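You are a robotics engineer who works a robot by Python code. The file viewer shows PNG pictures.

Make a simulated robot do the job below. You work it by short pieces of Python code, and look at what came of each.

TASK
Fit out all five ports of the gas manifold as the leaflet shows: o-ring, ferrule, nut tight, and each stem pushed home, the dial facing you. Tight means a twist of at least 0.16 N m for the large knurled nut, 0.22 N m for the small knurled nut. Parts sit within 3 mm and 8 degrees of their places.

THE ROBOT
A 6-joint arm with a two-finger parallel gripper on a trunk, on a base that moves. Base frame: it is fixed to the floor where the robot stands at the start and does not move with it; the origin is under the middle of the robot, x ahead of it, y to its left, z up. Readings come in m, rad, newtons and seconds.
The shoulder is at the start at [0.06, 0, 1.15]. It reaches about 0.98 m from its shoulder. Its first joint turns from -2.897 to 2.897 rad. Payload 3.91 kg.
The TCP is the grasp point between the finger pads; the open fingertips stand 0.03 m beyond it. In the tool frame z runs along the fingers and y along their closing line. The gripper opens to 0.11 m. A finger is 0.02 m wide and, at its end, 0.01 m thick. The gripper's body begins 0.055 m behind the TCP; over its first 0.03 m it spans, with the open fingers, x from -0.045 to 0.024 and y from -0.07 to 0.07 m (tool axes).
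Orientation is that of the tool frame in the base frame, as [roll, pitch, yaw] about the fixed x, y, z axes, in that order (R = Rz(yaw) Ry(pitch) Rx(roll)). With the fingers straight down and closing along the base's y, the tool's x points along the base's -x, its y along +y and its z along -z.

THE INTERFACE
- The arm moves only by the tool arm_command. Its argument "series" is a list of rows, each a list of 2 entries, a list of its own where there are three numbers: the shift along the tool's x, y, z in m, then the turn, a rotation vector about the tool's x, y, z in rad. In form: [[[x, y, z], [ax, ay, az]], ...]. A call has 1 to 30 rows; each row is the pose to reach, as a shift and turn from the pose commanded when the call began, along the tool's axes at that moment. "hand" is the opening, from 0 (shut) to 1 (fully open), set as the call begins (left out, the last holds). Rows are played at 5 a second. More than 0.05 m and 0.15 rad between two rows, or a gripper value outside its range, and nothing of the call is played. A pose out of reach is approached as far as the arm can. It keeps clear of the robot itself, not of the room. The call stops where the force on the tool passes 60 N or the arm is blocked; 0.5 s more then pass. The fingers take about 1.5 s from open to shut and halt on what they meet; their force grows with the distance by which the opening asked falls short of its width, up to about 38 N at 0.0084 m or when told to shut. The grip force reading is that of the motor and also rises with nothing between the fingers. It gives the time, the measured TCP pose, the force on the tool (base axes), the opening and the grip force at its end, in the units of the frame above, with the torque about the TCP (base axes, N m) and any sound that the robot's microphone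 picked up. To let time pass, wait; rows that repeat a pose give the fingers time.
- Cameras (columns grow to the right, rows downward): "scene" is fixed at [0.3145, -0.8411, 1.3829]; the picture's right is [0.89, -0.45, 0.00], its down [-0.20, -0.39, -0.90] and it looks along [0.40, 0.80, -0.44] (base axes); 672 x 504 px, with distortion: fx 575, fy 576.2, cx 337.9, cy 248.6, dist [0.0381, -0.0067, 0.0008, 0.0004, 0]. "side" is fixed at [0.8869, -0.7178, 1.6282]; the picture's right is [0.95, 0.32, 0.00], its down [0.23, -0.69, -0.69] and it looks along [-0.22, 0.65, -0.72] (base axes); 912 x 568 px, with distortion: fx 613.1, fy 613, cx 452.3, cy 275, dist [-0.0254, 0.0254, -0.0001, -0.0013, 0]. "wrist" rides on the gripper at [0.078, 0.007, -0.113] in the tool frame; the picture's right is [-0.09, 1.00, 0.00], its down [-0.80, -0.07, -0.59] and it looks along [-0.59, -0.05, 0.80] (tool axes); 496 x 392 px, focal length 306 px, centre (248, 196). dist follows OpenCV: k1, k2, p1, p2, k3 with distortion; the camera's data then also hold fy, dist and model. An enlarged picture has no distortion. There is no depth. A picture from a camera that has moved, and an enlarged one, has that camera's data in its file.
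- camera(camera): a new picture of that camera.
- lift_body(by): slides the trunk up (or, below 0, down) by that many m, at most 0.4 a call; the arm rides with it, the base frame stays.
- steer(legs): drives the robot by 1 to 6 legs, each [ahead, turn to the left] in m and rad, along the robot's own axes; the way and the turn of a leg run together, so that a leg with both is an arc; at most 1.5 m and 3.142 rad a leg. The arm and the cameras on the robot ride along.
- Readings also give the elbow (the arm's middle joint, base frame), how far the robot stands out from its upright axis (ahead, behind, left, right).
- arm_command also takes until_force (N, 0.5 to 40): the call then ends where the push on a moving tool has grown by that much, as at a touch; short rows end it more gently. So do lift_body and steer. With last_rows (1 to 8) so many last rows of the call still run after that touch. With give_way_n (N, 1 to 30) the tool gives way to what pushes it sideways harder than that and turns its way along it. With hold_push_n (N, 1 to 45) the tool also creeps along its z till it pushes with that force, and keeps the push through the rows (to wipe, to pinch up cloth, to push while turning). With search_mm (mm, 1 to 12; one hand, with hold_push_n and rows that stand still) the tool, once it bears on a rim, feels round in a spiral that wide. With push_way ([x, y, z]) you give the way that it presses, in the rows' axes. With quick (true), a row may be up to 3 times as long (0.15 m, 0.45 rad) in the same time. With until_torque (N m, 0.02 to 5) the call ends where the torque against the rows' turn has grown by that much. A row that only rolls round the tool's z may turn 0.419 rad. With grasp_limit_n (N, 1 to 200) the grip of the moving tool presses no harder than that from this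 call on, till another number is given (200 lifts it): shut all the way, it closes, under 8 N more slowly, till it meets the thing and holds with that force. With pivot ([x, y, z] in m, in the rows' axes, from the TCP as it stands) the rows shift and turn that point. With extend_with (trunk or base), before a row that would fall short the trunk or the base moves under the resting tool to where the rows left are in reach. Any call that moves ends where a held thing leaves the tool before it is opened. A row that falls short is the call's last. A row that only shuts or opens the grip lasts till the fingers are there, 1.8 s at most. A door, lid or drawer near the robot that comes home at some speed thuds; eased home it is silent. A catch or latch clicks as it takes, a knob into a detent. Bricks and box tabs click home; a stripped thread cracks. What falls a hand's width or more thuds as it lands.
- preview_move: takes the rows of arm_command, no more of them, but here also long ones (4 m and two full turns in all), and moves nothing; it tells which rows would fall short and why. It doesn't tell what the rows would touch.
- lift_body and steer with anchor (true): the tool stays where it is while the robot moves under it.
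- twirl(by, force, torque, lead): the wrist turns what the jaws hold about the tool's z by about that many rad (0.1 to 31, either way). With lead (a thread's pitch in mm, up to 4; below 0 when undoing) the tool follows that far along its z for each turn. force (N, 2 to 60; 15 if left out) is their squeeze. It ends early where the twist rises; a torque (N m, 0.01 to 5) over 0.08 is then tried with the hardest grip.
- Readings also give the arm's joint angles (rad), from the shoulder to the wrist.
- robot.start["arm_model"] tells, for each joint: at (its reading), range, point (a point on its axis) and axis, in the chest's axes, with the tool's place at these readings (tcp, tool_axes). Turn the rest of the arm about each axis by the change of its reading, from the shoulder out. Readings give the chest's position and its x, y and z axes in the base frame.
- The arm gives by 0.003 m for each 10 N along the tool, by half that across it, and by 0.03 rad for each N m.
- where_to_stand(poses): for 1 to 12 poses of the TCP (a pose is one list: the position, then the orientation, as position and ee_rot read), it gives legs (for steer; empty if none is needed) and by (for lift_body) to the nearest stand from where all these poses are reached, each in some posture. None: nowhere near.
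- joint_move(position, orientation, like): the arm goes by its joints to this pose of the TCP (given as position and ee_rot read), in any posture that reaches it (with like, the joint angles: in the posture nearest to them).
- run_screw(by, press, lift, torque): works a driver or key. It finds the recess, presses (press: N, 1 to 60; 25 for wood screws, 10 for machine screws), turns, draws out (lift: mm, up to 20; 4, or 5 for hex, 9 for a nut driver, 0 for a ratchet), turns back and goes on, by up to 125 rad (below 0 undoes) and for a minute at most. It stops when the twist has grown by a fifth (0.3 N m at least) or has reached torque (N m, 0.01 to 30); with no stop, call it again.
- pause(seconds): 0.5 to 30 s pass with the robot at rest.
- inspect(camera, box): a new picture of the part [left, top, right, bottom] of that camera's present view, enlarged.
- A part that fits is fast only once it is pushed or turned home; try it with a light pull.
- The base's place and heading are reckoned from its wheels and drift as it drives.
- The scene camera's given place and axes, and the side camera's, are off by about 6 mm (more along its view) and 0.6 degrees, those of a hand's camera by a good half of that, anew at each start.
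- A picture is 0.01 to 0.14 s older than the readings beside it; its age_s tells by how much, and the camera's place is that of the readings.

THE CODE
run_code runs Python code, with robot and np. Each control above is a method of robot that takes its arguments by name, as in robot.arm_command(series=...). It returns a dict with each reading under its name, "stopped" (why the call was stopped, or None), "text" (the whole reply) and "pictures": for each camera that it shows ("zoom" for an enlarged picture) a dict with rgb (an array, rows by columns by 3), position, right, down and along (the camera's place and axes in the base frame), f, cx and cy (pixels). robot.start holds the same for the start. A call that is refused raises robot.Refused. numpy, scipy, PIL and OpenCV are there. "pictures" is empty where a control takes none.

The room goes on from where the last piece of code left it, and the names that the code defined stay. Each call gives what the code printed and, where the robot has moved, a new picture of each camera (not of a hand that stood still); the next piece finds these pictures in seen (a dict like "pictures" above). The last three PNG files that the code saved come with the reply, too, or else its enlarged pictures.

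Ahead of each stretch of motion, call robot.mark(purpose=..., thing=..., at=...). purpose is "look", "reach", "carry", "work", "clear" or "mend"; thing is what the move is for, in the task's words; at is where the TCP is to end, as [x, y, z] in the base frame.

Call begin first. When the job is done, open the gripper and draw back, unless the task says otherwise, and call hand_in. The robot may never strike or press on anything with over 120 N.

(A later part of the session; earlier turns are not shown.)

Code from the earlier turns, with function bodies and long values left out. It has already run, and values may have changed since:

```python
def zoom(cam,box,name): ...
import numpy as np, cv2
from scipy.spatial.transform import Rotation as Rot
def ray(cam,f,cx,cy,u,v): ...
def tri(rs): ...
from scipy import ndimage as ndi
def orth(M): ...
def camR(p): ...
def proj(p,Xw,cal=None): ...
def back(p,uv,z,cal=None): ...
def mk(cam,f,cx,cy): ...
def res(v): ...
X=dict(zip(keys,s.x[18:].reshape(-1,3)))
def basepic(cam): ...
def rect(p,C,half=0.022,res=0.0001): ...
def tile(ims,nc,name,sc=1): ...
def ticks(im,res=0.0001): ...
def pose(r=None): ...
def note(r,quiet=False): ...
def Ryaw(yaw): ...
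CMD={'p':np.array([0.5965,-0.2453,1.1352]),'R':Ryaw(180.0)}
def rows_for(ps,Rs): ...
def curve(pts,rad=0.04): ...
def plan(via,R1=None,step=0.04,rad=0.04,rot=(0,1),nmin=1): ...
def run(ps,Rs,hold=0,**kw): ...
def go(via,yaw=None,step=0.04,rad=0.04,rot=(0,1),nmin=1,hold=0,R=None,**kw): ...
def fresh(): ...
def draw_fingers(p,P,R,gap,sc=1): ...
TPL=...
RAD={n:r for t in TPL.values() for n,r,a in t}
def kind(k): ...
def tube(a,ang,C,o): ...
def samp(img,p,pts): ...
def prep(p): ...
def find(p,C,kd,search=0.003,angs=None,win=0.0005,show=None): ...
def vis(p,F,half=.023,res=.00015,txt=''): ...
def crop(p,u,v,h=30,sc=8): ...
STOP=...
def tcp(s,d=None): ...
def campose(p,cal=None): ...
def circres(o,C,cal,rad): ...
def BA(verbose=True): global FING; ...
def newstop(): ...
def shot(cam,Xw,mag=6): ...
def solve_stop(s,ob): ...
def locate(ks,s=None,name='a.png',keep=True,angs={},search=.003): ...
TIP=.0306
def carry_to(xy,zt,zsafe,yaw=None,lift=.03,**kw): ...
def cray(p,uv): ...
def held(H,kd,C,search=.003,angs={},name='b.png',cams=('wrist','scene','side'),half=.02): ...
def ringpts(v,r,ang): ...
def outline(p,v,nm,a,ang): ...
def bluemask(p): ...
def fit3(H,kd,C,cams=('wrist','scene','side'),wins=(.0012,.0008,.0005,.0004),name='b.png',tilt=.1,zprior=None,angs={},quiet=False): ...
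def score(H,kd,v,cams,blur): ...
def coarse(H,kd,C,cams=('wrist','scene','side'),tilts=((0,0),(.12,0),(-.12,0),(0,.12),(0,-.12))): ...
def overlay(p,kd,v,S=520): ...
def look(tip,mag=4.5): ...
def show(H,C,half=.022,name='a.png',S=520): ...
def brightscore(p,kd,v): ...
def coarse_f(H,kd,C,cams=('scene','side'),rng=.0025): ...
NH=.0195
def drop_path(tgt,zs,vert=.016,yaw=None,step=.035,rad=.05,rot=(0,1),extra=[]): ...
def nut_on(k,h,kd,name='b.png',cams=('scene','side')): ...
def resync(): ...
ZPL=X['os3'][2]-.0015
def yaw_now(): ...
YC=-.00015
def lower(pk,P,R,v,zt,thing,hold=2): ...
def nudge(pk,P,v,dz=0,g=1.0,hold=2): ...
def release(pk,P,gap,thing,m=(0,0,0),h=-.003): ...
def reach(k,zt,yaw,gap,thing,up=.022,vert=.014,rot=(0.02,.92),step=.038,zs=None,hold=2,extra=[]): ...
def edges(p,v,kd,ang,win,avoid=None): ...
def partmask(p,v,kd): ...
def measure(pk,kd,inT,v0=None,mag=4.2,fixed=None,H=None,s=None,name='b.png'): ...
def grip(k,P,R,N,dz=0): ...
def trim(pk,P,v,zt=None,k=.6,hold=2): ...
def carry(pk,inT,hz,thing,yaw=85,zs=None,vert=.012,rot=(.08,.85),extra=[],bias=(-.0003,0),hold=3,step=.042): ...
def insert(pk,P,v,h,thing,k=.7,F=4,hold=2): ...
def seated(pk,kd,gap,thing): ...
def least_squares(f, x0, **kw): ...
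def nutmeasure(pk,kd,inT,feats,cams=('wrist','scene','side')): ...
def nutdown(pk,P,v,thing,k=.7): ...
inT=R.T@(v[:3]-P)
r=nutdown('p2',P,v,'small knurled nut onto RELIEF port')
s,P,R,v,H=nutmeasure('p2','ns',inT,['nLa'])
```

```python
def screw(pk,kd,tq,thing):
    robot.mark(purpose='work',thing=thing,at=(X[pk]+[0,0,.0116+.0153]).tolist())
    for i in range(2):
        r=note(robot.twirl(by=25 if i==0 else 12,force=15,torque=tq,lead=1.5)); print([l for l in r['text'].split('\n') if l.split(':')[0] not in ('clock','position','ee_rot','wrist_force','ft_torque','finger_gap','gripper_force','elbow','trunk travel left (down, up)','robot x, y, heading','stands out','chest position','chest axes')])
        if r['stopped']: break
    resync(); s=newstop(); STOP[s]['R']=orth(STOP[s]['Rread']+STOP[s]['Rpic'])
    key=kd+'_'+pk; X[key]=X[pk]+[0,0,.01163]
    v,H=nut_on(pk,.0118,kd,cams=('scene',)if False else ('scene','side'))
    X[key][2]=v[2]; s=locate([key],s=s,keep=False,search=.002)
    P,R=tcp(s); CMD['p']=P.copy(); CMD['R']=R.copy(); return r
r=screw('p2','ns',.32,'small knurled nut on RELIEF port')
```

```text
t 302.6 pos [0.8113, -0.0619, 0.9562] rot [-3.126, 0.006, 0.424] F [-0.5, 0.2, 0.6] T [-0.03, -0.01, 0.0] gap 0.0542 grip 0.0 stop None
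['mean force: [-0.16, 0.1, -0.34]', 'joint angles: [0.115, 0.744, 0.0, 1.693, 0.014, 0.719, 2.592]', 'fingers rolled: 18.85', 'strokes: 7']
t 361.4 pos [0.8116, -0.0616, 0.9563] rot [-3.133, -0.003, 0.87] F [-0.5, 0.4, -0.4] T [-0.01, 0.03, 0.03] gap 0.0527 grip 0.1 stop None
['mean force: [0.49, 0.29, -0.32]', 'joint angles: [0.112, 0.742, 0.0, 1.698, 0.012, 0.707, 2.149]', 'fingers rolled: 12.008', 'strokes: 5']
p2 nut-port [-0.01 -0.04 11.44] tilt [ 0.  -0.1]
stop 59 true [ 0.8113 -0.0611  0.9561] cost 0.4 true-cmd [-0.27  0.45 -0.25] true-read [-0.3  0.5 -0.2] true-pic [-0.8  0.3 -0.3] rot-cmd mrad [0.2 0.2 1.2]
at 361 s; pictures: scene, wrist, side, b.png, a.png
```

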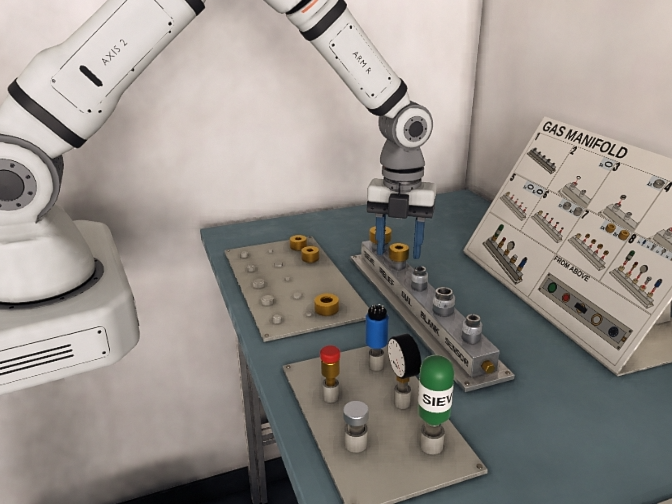

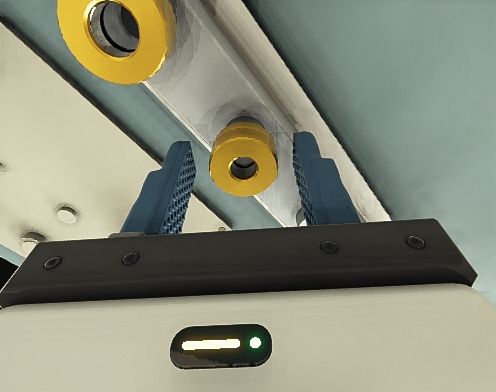

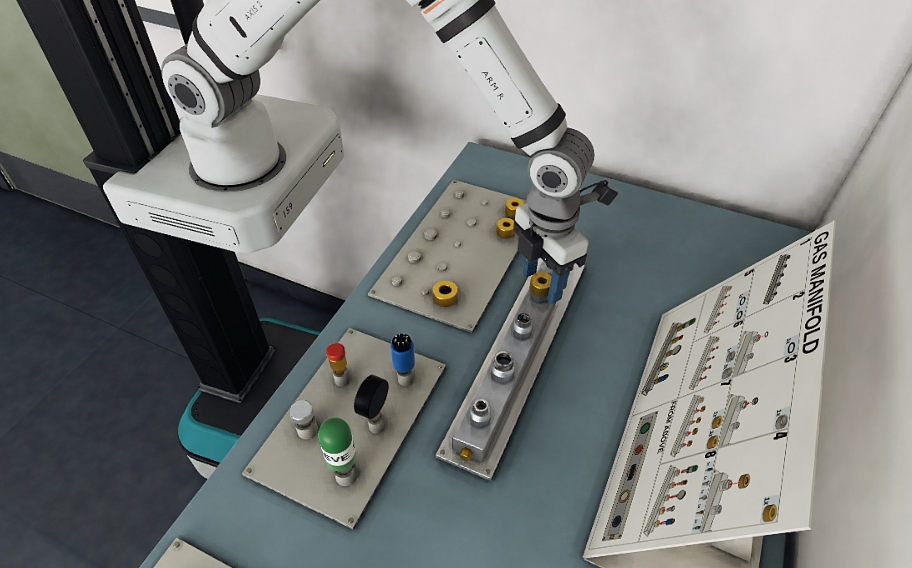

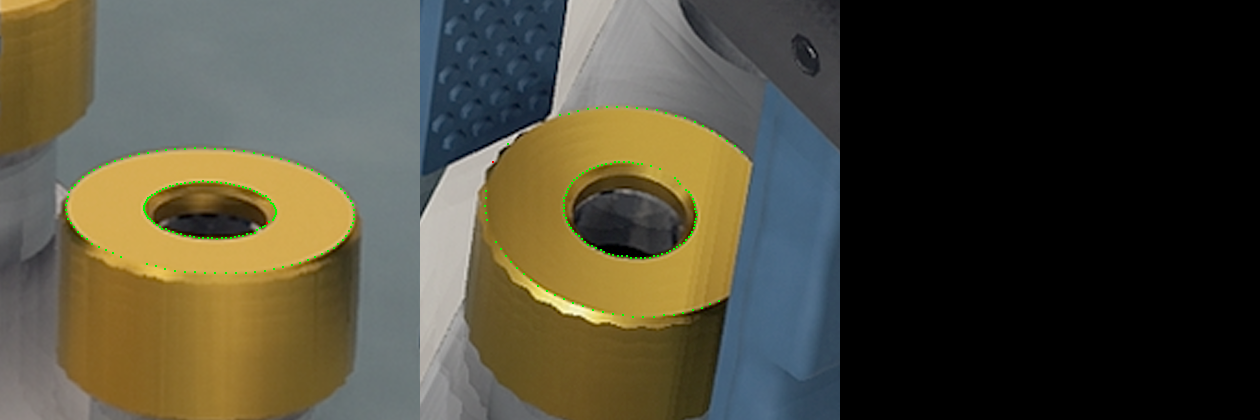

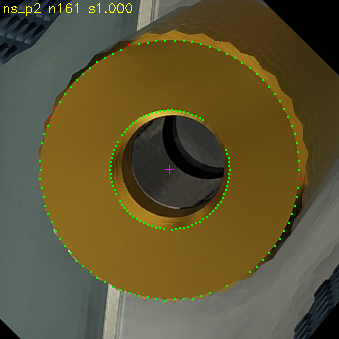

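```python
print(r['text']); print([k for k in r])
yw=yaw_now(); c=X['p2']; tgt=np.r_[c[:2]-(Ryaw(yw)@[0,YC,0])[:2],CMD['p'][2]]
robot.mark(purpose='work',thing='small knurled nut on RELIEF port (check twist)',at=tgt.tolist())
r=run([tgt],[Ryaw(yw)],hold=2,hand=0.0,grasp_limit_n=200); print(r['text'])
T0=r['ft_torque'][2]; K0=shot('scene',X['ns_p2'])
def turn(a,n=1,hold=2,**kw):
    Rs=[CMD['R']@Rot.from_rotvec([0,0,a*(i+1)/n]).as_matrix() for i in range(n)]
    return run([CMD['p']]*n,Rs,hold=hold,**kw)
for i in range(4):
    r=turn(.008)
    if r['ft_torque'][2]>.26: break
```

```text
clock: 361.4
position: [0.8116, -0.0616, 0.9563]
ee_rot: [-3.133, -0.003, 0.87]
wrist_force: [-0.5, 0.4, -0.4]
mean force: [0.49, 0.29, -0.32]
ft_torque: [-0.01, 0.03, 0.03]
finger_gap: 0.0527
gripper_force: 0.1
joint angles: [0.112, 0.742, 0.0, 1.698, 0.012, 0.707, 2.149]
elbow: [0.5453, -0.0347, 1.4184]
trunk travel left (down, up): [-0.575, 0.035]
robot x, y, heading: [0.1903, 0.0024, -0.001]
stands out: [0.703, 0.26, 0.263, 0.263]
chest position: [0.1904, 0.0017, 1.1497]
chest axes: [[1.0, -0.0002, -0.0002], [0.0002, 1.0, 0.0], [0.0002, 0.0, 1.0]]
fingers rolled: 12.008
strokes: 5
['stopped', 'text', 'clock', 'position', 'ee_rot', 'wrist_force', 'mean force', 'ft_torque', 'finger_gap', 'gripper_force', 'joint angles', 'elbow', 'trunk travel left (down, up)', 'robot x, y, heading', 'stands out', 'chest position', 'chest axes', 'fingers rolled', 'strokes', 'pictures']
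t 362.7 pos [0.8113, -0.0619, 0.955] rot [3.142, 0.002, 0.872] F [-0.6, -1.4, 0.4] T [0.08, 0.26, -0.03] gap 0.0343 grip 37.7 stop None
   cmd [ 0.8107 -0.0623  0.9561] meas-cmd mm [ 0.6  0.4 -1.1]
clock: 362.7
position: [0.8113, -0.0619, 0.955]
ee_rot: [3.142, 0.002, 0.872]
wrist_force: [-0.6, -1.4, 0.4]
mean force: [-0.61, -0.21, -0.16]
ft_torque: [0.08, 0.26, -0.03]
finger_gap: 0.0343
gripper_force: 37.7
joint angles: [0.11, 0.74, 0.0, 1.703, -0.003, 0.7, 2.162]
elbow: [0.5455, -0.03, 1.419]
joints allow a turn about the tool's z of: [0.698, -5.061]
trunk travel left (down, up): [-0.575, 0.035]
robot x, y, heading: [0.1903, 0.0024, -0.001]
stands out: [0.702, 0.26, 0.263, 0.263]
chest position: [0.1905, 0.0016, 1.1497]
chest axes: [[1.0, -0.0002, -0.0002], [0.0002, 1.0, 0.0001], [0.0002, -0.0001, 1.0]]
t 363.4 pos [0.8113, -0.0618, 0.955] rot [-3.138, 0.005, 0.867] F [-0.8, -0.1, -0.5] T [-0.05, -0.12, 0.08] gap 0.0343 grip 38.1 stop None
   cmd [ 0.8107 -0.0623  0.9561] meas-cmd mm [ 0.6  0.5 -1.1]
t 364.1 pos [0.8114, -0.0618, 0.9551] rot [-3.14, 0.003, 0.859] F [-0.7, 0.4, -0.3] T [0.05, 0.03, 0.08] gap 0.034 grip 38.0 stop None
   cmd [ 0.8107 -0.0623  0.9561] meas-cmd mm [ 0.7  0.5 -1. ]
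t 364.8 pos [0.8115, -0.0617, 0.9551] rot [-3.14, 0.005, 0.854] F [-2.0, 0.9, -0.4] T [0.0, -0.04, 0.05] gap 0.034 grip 37.8 stop None
   cmd [ 0.8107 -0.0623  0.9561] meas-cmd mm [ 0.8  0.6 -1. ]
t 365.5 pos [0.8116, -0.0616, 0.9551] rot [-3.14, 0.006, 0.84] F [-1.4, 0.8, 0.6] T [0.0, 0.0, 0.08] gap 0.0343 grip 37.4 stop None
   cmd [ 0.8107 -0.0623  0.9561] meas-cmd mm [ 0.9  0.7 -1. ]
at 366 s; pictures: scene, wrist, side, 517_zoom.png
```

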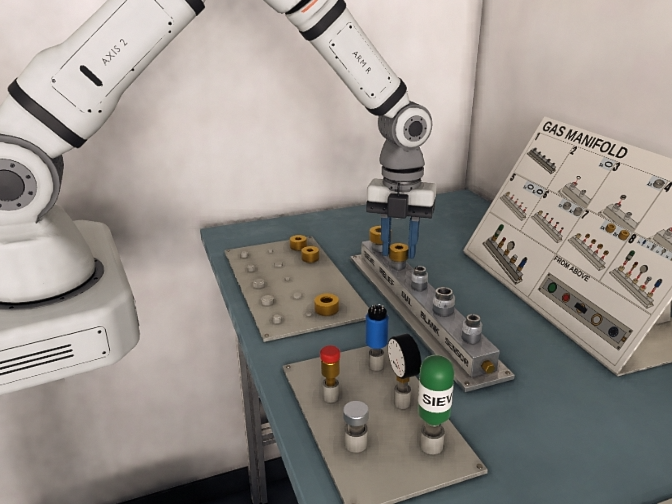

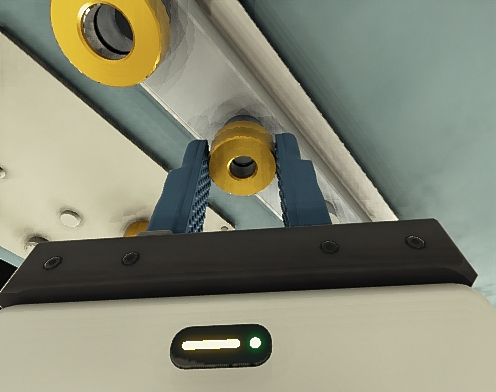

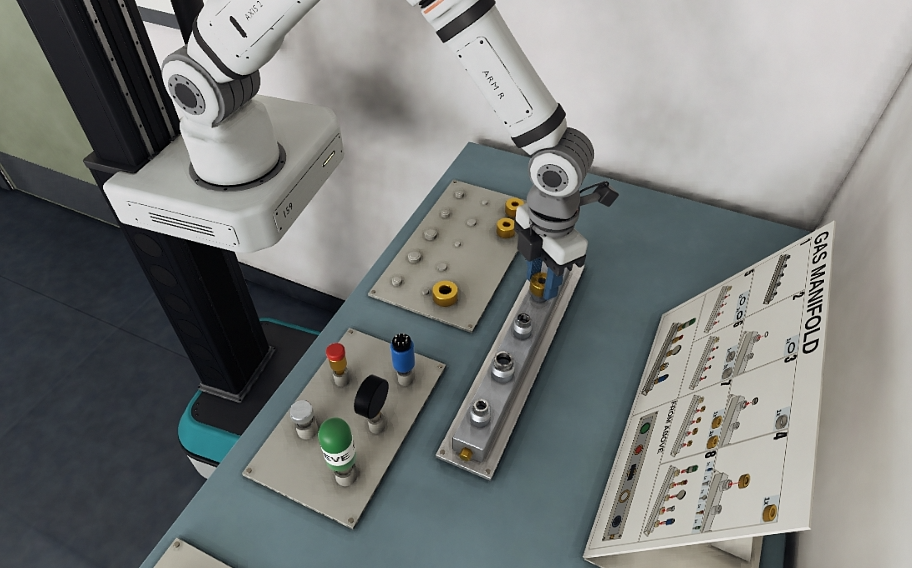

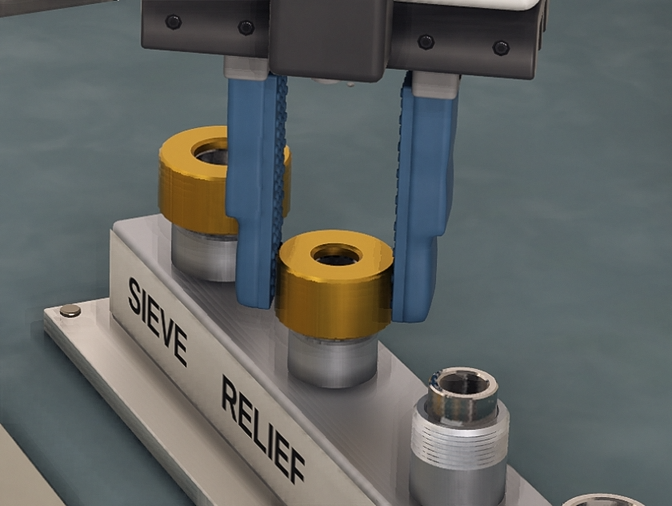

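```python
def knurl(name=None):
    s=newstop(); P,R=tcp(s); p=shot('wrist',P+R@[0,YC,.0153],3.6); return p
def phase(p,kd,z=.0153):
    # ridge phase of the knurl in the tool frame, from the scalloped chamfer on the camera's side
    P,R=tcp(p['stop']); F=find(p,P+R@[0,YC,z],kd,.002); C=F['C']; r0=RAD[TPL[kd][1][0]]
    a=np.radians(np.arange(-60,60,.25)); rr=r0+np.linspace(-.0005,.0025,60)
    d=(np.c_[np.cos(a),np.sin(a),0*a]@R.T)*[1,1,0]
    I=samp(p['rgb'].astype('f4'),p,C+d[None,:,:]*rr[:,None,None])
    return np.nan_to_num(I).astype('u1'),R.T@(C-P)
A=knurl(); Ia,q=phase(A,'ns'); print(q)
r=turn(.07,n=5,hold=0,until_torque=.3); print(r['text'])
B=knurl(); Ib,q=phase(B,'ns'); print(q)
tile([Ia,Ib],1,'a.png',3); tile([A['rgb'],B['rgb']],2,'b.png',1.5)
```

```text
[-0.0009 -0.0002  0.0153]
t 366.8 pos [0.8112, -0.062, 0.9551] rot [-3.14, 0.005, 0.781] F [-2.1, -0.4, -3.2] T [0.0, -0.05, 0.32] gap 0.0341 grip 37.9 stop None
   cmd [ 0.8107 -0.0623  0.9561] meas-cmd mm [ 0.5  0.3 -1. ]
clock: 366.8
position: [0.8112, -0.062, 0.9551]
ee_rot: [-3.14, 0.005, 0.781]
wrist_force: [-2.1, -0.4, -3.2]
ft_torque: [0.0, -0.05, 0.32]
finger_gap: 0.0341
gripper_force: 37.9
joint angles: [0.11, 0.74, 0.0, 1.702, -0.003, 0.703, 2.253]
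elbow: [0.5455, -0.03, 1.419]
joints allow a turn about the tool's z of: [0.698, -5.236]
trunk travel left (down, up): [-0.575, 0.035]
robot x, y, heading: [0.1903, 0.0024, -0.001]
stands out: [0.707, 0.26, 0.263, 0.263]
chest position: [0.1907, 0.0017, 1.1497]
chest axes: [[1.0, -0.0002, -0.0004], [0.0002, 1.0, 0.0], [0.0004, 0.0, 1.0]]
[-0.0004 -0.0002  0.0153]
at 367 s; pictures: scene, wrist, side, a.png, b.png
```

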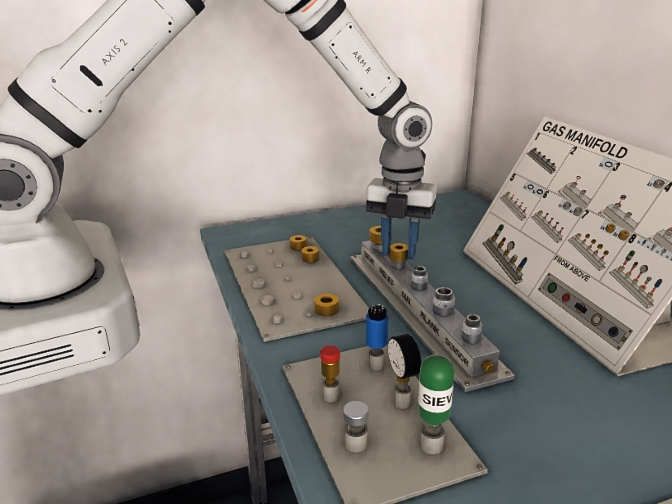

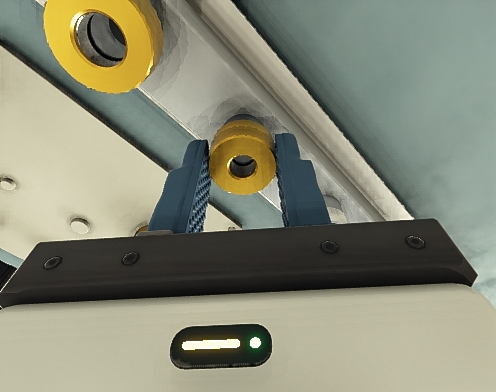

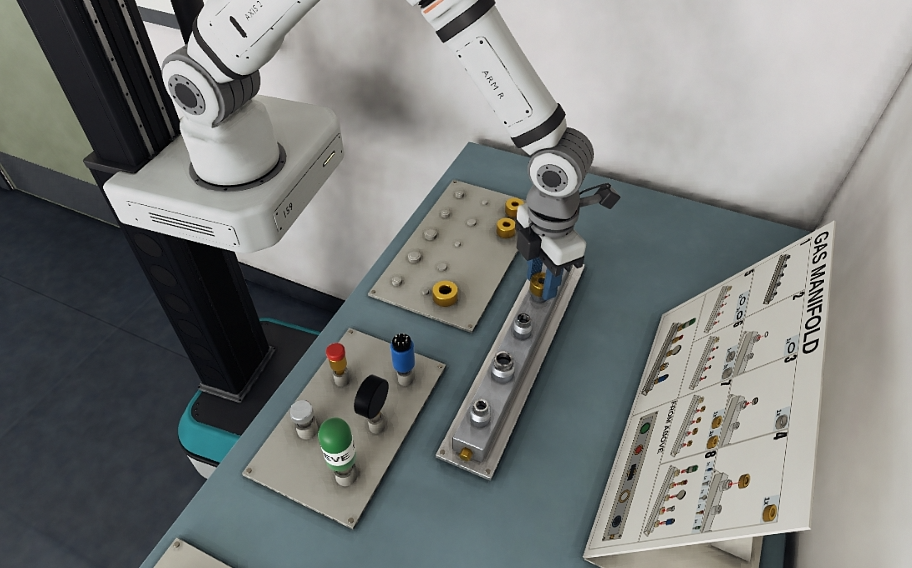

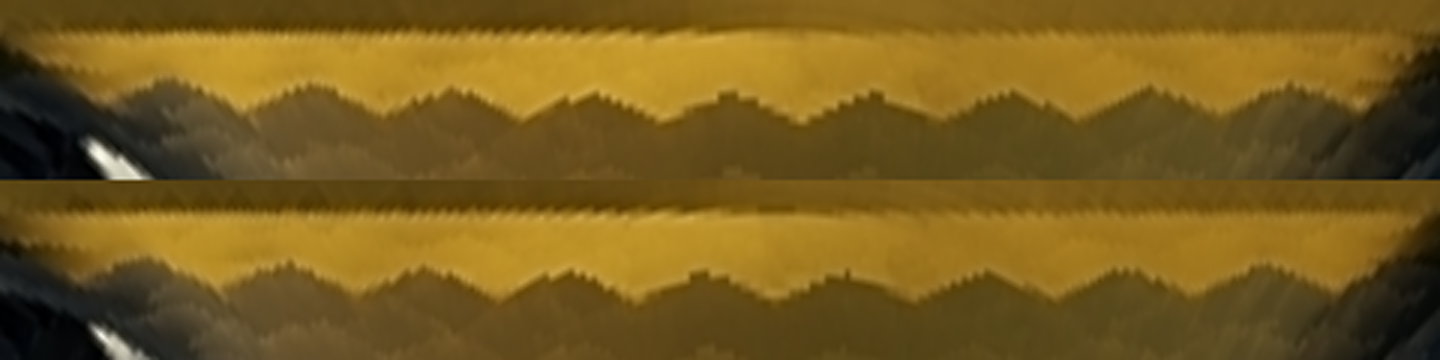

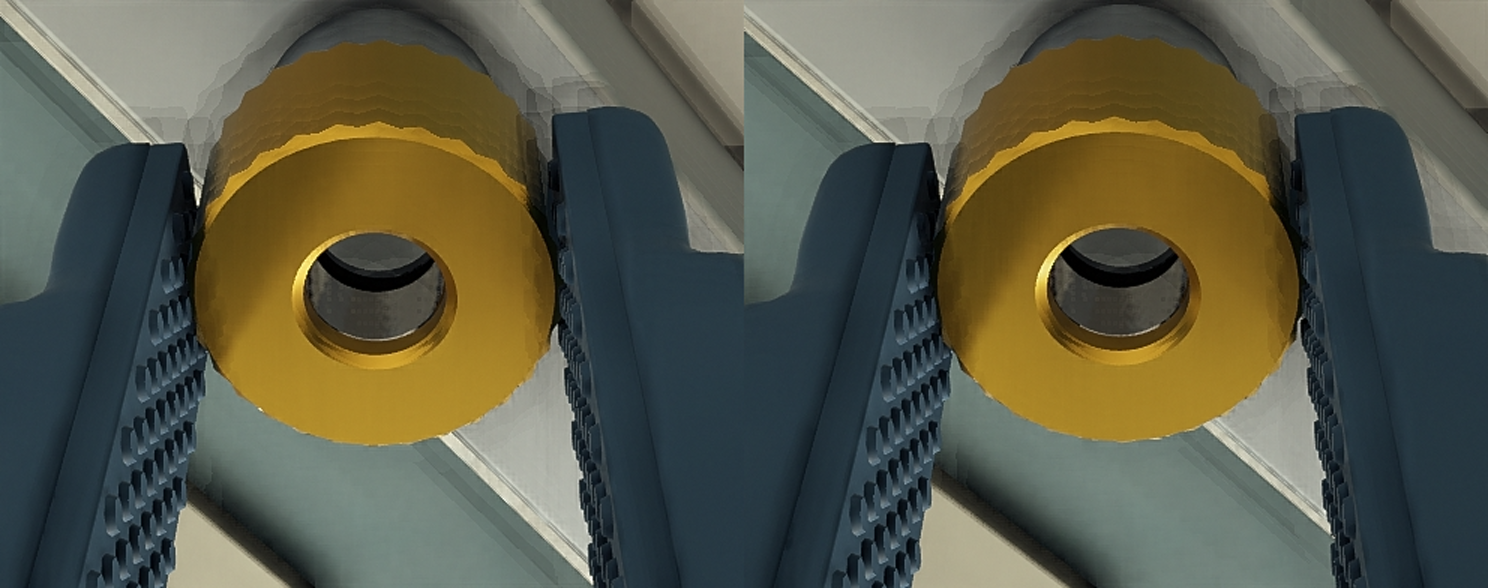

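```python
def ridge(I):
    g=I[18:50,60:420,0].astype(float).mean(0); g-=ndi.gaussian_filter1d(g,25); a=np.radians(np.arange(-60,60,.25))[60:420]
    best=max((abs(np.sum(g*np.exp(-1j*n*a))),n) for n in range(24,42)); n=best[1]
    return n,np.angle(np.sum(g*np.exp(-1j*n*a)))/n
print(ridge(Ia),ridge(Ib))
r=turn(.05,n=4,hold=0,until_torque=.08)
C_=knurl(); Ic,q=phase(C_,'ns'); print(ridge(Ic))
for p in (A,B,C_): print(np.degrees(Rot.from_matrix(STOP[p['stop']]['Rread']).as_euler('xyz')[2]),np.degrees(Rot.from_matrix(STOP[p['stop']]['Rpic']).as_euler('xyz')[2]))
```

```text
(31, np.float64(0.08509512085729903)) (31, np.float64(-0.07770841163271372))
t 367.8 pos [0.8113, -0.062, 0.9551] rot [-3.139, 0.005, 0.748] F [-1.2, -0.1, 0.0] T [-0.23, -0.3, -0.06] gap 0.0341 grip 38.2 stop stopped in row 4: the torque grew by the amount asked; the commanded pose is now the measured one
STOPPED clock: 367.8
position: [0.8113, -0.062, 0.9551]
ee_rot: [-3.139, 0.005, 0.748]
wrist_force: [-1.2, -0.1, 0.0]
ft_torque: [-0.23, -0.3, -0.06]
finger_gap: 0.0341
gripper_force: 38.2
joint angles: [0.11, 0.742, 0.0, 1.7, -0.003, 0.705, 2.285]
elbow: [0.5455, -0.03, 1.419]
joints allow a turn about the tool's z of: [0.698, -5.236]
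trunk travel left (down, up): [-0.575, 0.035]
robot x, y, heading: [0.1903, 0.0024, -0.001]
stands out: [0.709, 0.26, 0.263, 0.263]
chest position: [0.1903, 0.0017, 1.1498]
chest axes: [[1.0, -0.0002, -0.0001], [0.0002, 1.0, 0.0], [0.0001, 0.0, 1.0]]
stopped in row 4: the torque grew by the amount asked; the commanded pose is now the measured one
   cmd [ 0.8113 -0.062   0.9551] meas-cmd mm [0. 0. 0.]
(31, np.float64(-0.07233026149133807))
48.12845479098915 48.17667481622642
44.74800379971729 44.62622520670559
42.857243075785576 42.95927438156568
at 368 s; pictures: scene, wrist, side, 531_zoom.png
```

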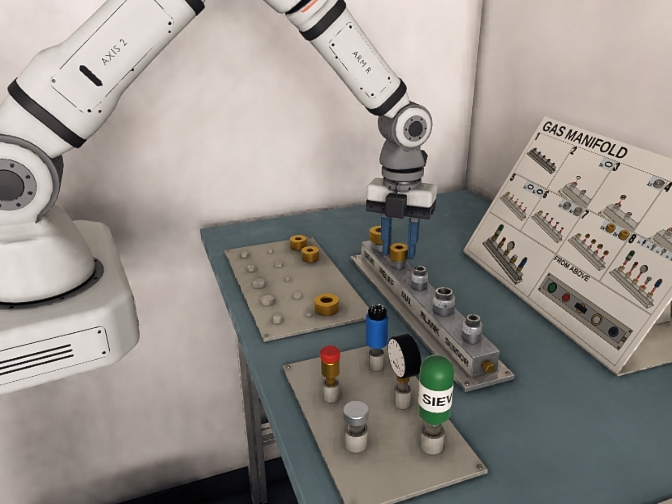

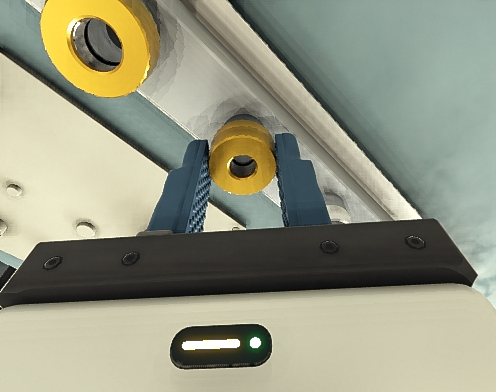

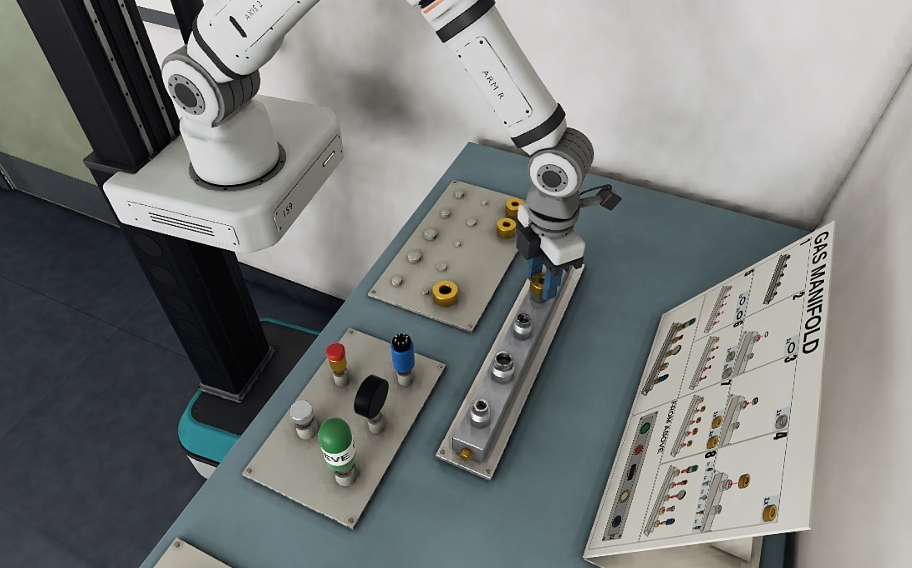

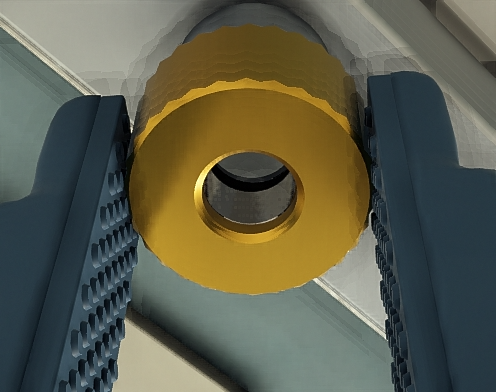

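```python
resync()
robot.mark(purpose='clear',thing='small knurled nut',at=CMD['p'].tolist())
r=run([CMD['p']],[CMD['R']],hand=.045/.11)
s=newstop(); STOP[s]['R']=orth(STOP[s]['Rread']+STOP[s]['Rpic'])
v,H=nut_on('p2',.0115,'ns'); X['ns_p2'][2]=v[2]
s=locate(['ns_p2'],s=s,keep=False,search=.002); P,R=tcp(s); CMD['p']=P.copy(); CMD['R']=R.copy()
r=reach('ns2',ZPL+TIP+.004,122,None,'small knurled nut',up=.05,rot=(.04,.9),step=.035,zs=.975,vert=.02)
s=locate(['ns2'],keep=False)
P,R=tcp(s); print('in tool',R.T@(X['ns2']-P)*1e3)
```

```text
t 368.4 pos [0.8118, -0.062, 0.9549] rot [-3.14, 0.006, 0.755] F [-0.1, 0.1, 0.1] T [0.02, -0.02, 0.01] gap 0.045 grip 0.0 stop None
   cmd [ 0.8113 -0.062   0.9551] meas-cmd mm [ 0.5  0.  -0.2]
p2 nut-port [-0.01 -0.03 11.42] tilt [ 0.  -0.1]
stop 63 true [ 0.8114 -0.0622  0.9556] cost 0.4 true-cmd [ 0.09 -0.23  0.53] true-read [-0.4 -0.2  0.7] true-pic [ 0.3 -1.  -0.4] rot-cmd mrad [-1.   1.2  7.2]
t 372.7 pos [0.7114, 0.1087, 0.8992] rot [3.14, 0.001, 2.131] F [-0.1, -0.1, 0.8] T [-0.03, 0.02, 0.01] gap 0.045 grip 0.1 stop None
   cmd [0.7121 0.1073 0.9   ] meas-cmd mm [-0.7  1.4 -0.8]
stop 64 true [0.7117 0.1083 0.9001] cost 0.8 true-cmd [-0.36  1.02  0.12] true-read [ 0.3 -0.4  0.9] true-pic [-0.4 -0.2  0.9] rot-cmd mrad [ 0.1 -1.8  1. ]
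in tool [-1.0437 -0.2572 15.2016]
at 373 s; pictures: scene, wrist, side, b.png, a.png
```

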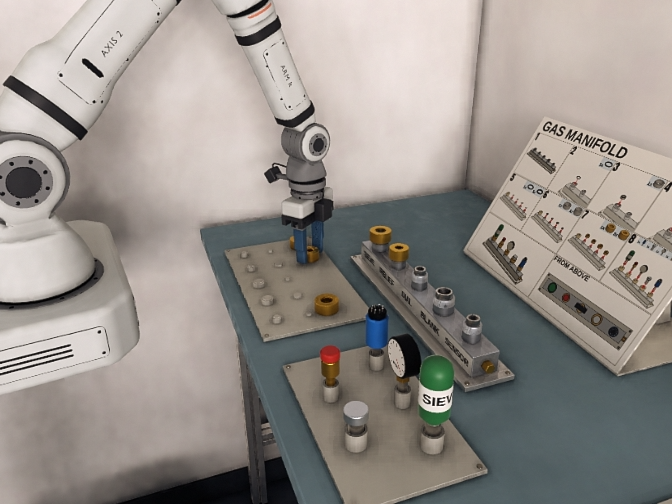

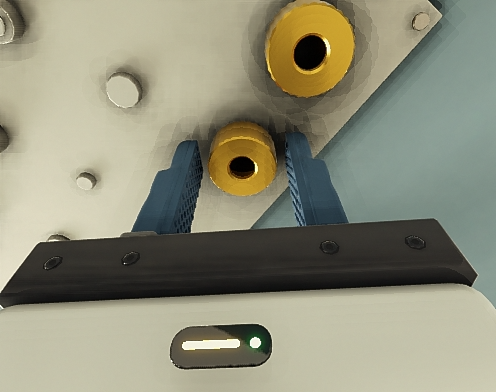

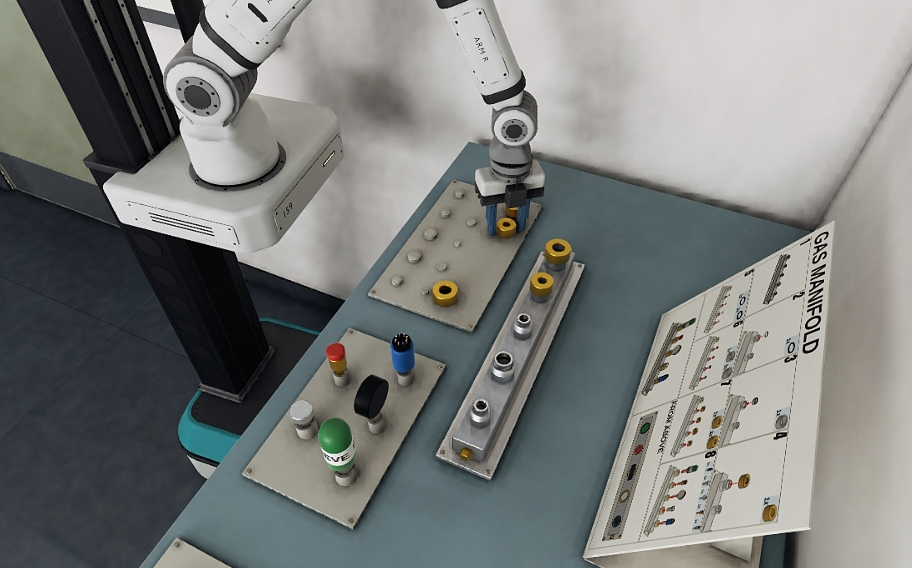

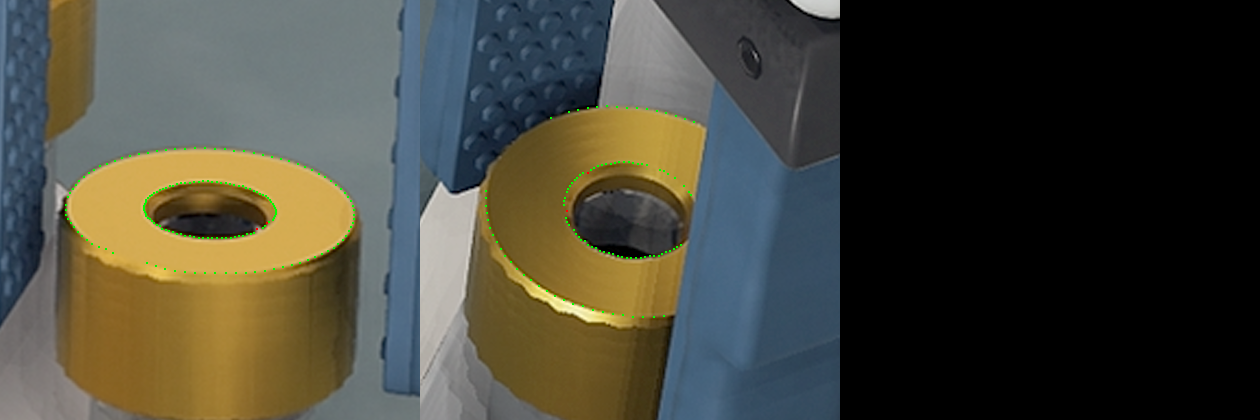

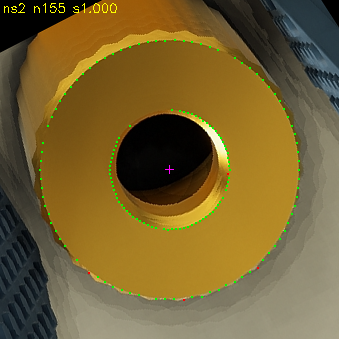

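```python
inT,r=grip('ns2',P,R,15); print(inT)
if r['finger_gap']>.032:
    r=carry('p3',inT,inT[2]+NH+.003,'small knurled nut to DIAL port',bias=(-.0004,0),yaw=196,vert=.014)
    s,P,R,v,H=nutmeasure('p3','ns',inT,['ns_p2'])
```

```text
t 374.5 pos [0.711, 0.1066, 0.8995] rot [3.14, 0.001, 2.131] F [-0.6, -0.2, 3.0] T [0.02, 0.07, -0.03] gap 0.0351 grip 14.8 stop None
   cmd [0.7122 0.1074 0.9001] meas-cmd mm [-1.2 -0.8 -0.6]
[ 0.     -0.0001  0.0152]
t 379.4 pos [0.8022, -0.1424, 0.9656] rot [-3.141, -0.004, -2.865] F [-0.2, -0.3, -0.2] T [0.01, 0.01, 0.0] gap 0.0351 grip 14.2 stop None
   cmd [ 0.8014 -0.1416  0.9672] meas-cmd mm [ 0.8 -0.8 -1.6]
stop 65 true [ 0.8011 -0.142   0.9657] cost 0.2 true-cmd [-0.25 -0.41 -1.52] true-read [-1.1  0.4  0.1] true-pic [0.8 0.5 0.2] rot-cmd mrad [-1.4  1.6 -1.3]
fit3 ns [ 0.8014 -0.1421  0.9511] tilt deg [-0.3  0.2] {'wrist': 154, 'scene': 116, 'side': 21}
in tool [-0.31 -0.08 14.61] PART-PORT [-0.39 -0.28 21.53]
at 379 s; pictures: scene, wrist, side, a.png, b.png
```

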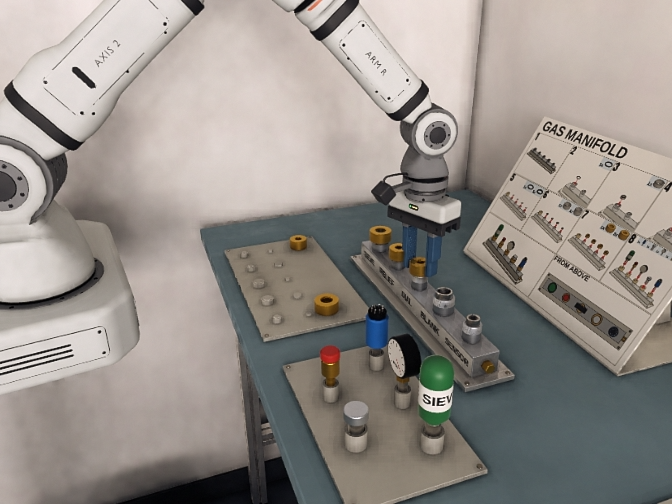

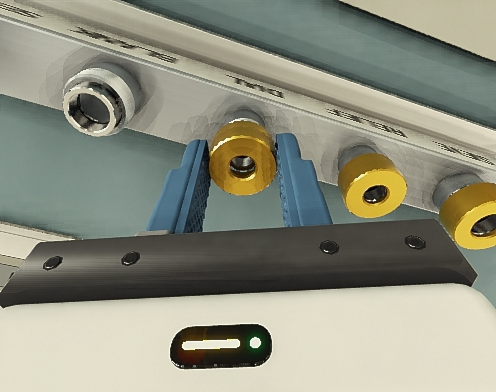

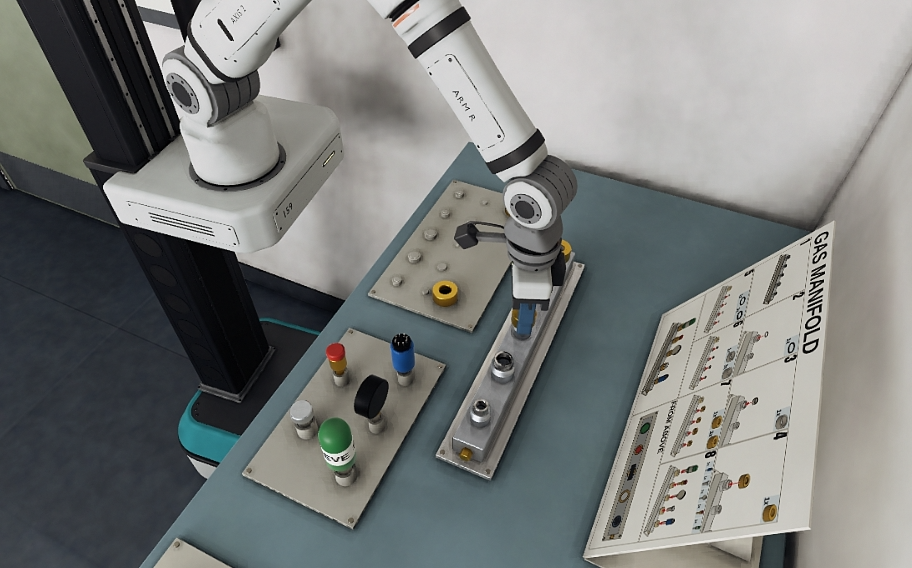

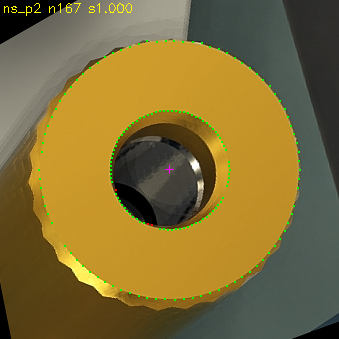

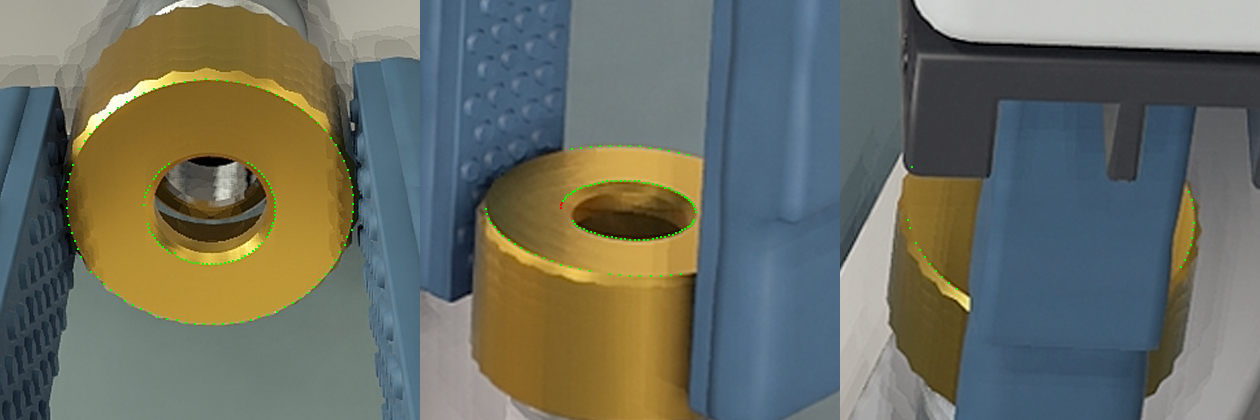

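```python
SKIP=('clock','position','ee_rot','wrist_force','ft_torque','finger_gap','gripper_force','elbow','trunk travel left (down, up)','robot x, y, heading','stands out','chest position','chest axes')
def brief(r): print([l for l in r['text'].split('\n') if l.split(':')[0] not in SKIP])
def screw(pk,kd,tq,thing,h0,force=28):
    robot.mark(purpose='work',thing=thing,at=(X[pk]+[0,0,.0116+.0153]).tolist())
    tot=(h0-.0117)/.0015*2*np.pi; n=min(6,int((tot-1.2)/np.pi)); print('to seat about',tot,'first',n)
    r=note(robot.twirl(by=n*np.pi-.02,force=force,torque=tq,lead=1.5)); brief(r)
    if not r['stopped']:
        r=note(robot.twirl(by=tot-n*np.pi+2.5,force=force,torque=tq,lead=1.5)); brief(r)
    resync(); s=newstop(); STOP[s]['R']=orth(STOP[s]['Rread']+STOP[s]['Rpic'])
    key=kd+'_'+pk; X[key]=X[pk]+[0,0,.0115]
    v,H=nut_on(pk,.0118,kd)
    X[key][2]=v[2]; s=locate([key],s=s,keep=False,search=.002)
    P,R=tcp(s); CMD['p']=P.copy(); CMD['R']=R.copy(); return r
inT=R.T@(v[:3]-P)
r=nutdown('p3',P,v,'small knurled nut onto DIAL port')
s,P,R,v,H=nutmeasure('p3','ns',inT,['ns_p2']); d=v[:3]-X['p3']
if np.hypot(*d[:2])<.0003 and d[2]<.0175:
    r=screw('p3','ns',.32,'small knurled nut on DIAL port',d[2])
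```

```text
shift [0.32 0.15 0.  ] h 0.005028109086426993
t 381.8 pos [0.8019, -0.1411, 0.9606] rot [3.14, -0.002, -2.865] F [1.2, 2.7, -1.6] T [0.08, -0.01, 0.01] gap 0.0349 grip 14.4 stop stopped in row 9: the force on the tool changed by as much as was asked; the commanded pose now lies on the row's line, as far along as the tool got
stop 66 true [ 0.8014 -0.1418  0.9605] cost 0.1 true-cmd [-0.15 -0.03 -0.08] true-read [-0.5 -0.7 -0.1] true-pic [1.3 0.3 0.1] rot-cmd mrad [ 0.3  1.1 -1.9]
fit3 ns [ 0.8018 -0.1417  0.9455] tilt deg [-0.1 -0.1] {'wrist': 145, 'scene': 122, 'side': 21}
in tool [-0.5  -0.09 15.  ] PART-PORT [ 0.04  0.03 15.99]
to seat about 17.954454422873866 first 5
t 431.9 pos [0.8012, -0.1424, 0.9573] rot [3.133, -0.003, 0.295] F [-0.7, 0.3, -0.6] T [0.02, -0.02, 0.0] gap 0.0534 grip 0.1 stop None
['mean force: [-0.28, -0.11, 0.12]', 'joint angles: [0.25, 0.745, 0.0, 1.688, -0.01, 0.702, 2.604]', 'fingers rolled: 15.691', 'strokes: 6']
t 465.4 pos [0.8021, -0.1405, 0.9555] rot [-3.137, -0.002, 2.783] F [0.0, 0.1, 0.0] T [-0.03, -0.01, 0.0] gap 0.0535 grip 0.2 stop the twist at the wrist rose to the torque asked for
['mean force: [-0.06, -0.16, 0.28]', 'joint angles: [0.25, 0.75, 0.0, 1.681, -0.009, 0.712, 0.117]', 'fingers rolled: 3.299', 'strokes: 4', 'stopped: the twist at the wrist rose to the torque asked for']
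p3 nut-port [-0.    0.13 11.35] tilt [-0.  0.]
stop 67 true [ 0.802  -0.1415  0.9556] cost 0.3 true-cmd [-0.06 -1.03  0.08] true-read [-0.1 -1.   0.1] true-pic [ 1.4  1.4 -0.1] rot-cmd mrad [-1.2  0.5 -1.2]
at 465 s; pictures: scene, wrist, side, b.png, a.png
```

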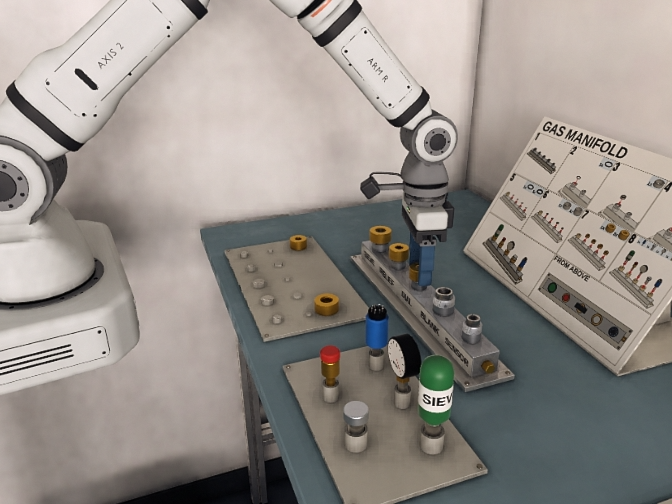

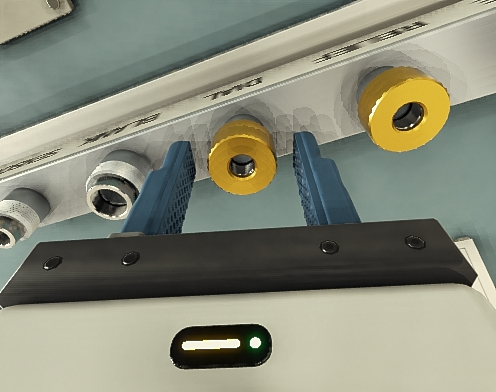

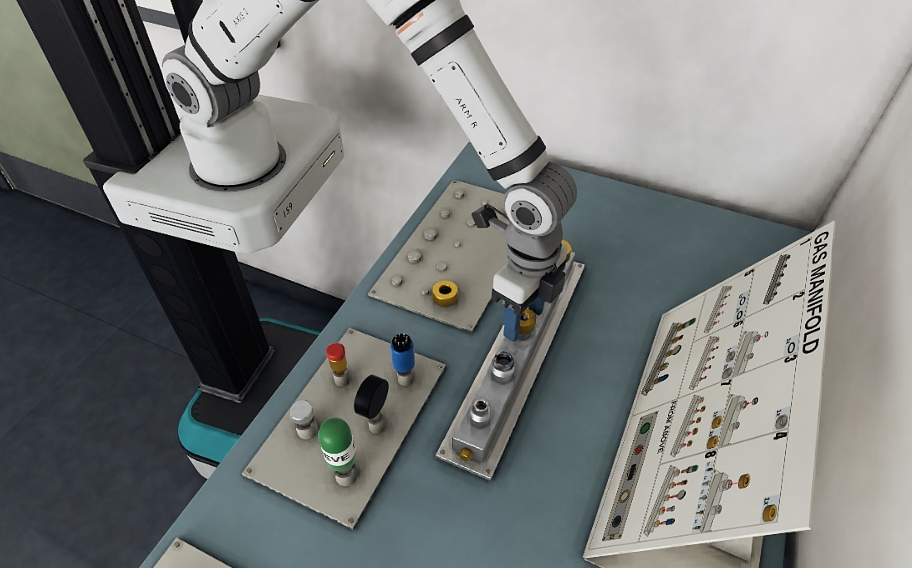

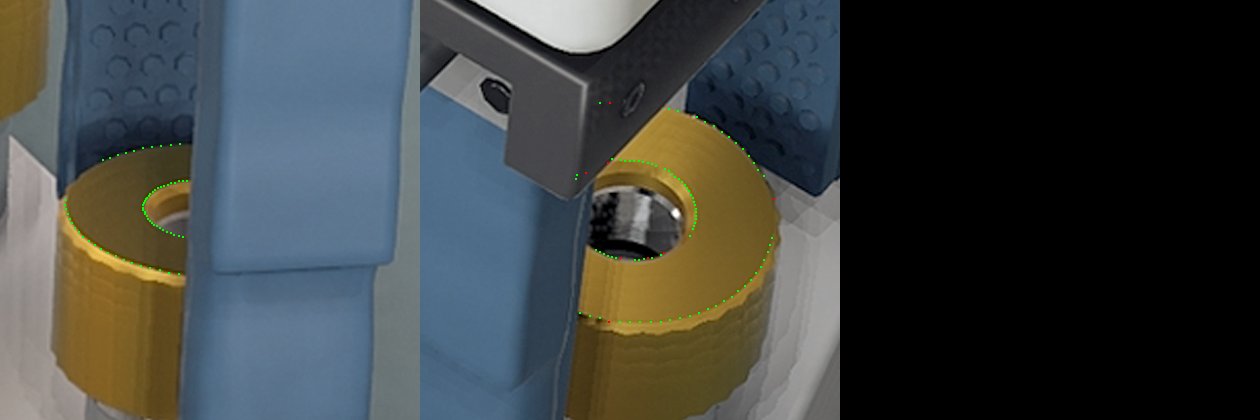

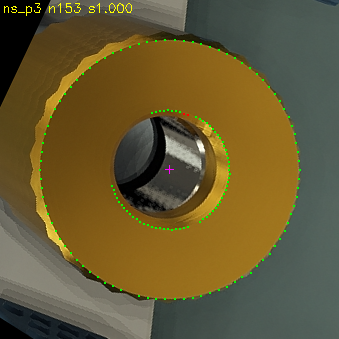

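```python
r=reach('nL2',ZPL+TIP+.004,175,None,'large knurled nut',up=.05,rot=(.1,.9),step=.035,zs=.975,vert=.02)
s=locate(['nL2'],keep=False)
P,R=tcp(s); print('in tool',R.T@(X['nL2']-P)*1e3)
```

```text
t 468.7 pos [0.6585, -0.0782, 0.8996] rot [-3.138, -0.003, 3.051] F [-0.3, -0.2, 0.6] T [0.02, 0.0, -0.04] gap 0.0535 grip 0.1 stop None
   cmd [ 0.6587 -0.0797  0.9   ] meas-cmd mm [-0.2  1.5 -0.4]
stop 68 true [ 0.6588 -0.0787  0.9   ] cost 0.2 true-cmd [ 0.09  0.99 -0.03] true-read [ 0.3 -0.5  0.4] true-pic [-0.1 -0.5 -0.3] rot-cmd mrad [-1.7  2.1 -1.8]
in tool [-0.0283 -0.9654 15.0261]
at 469 s; pictures: scene, wrist, side, a.png
```

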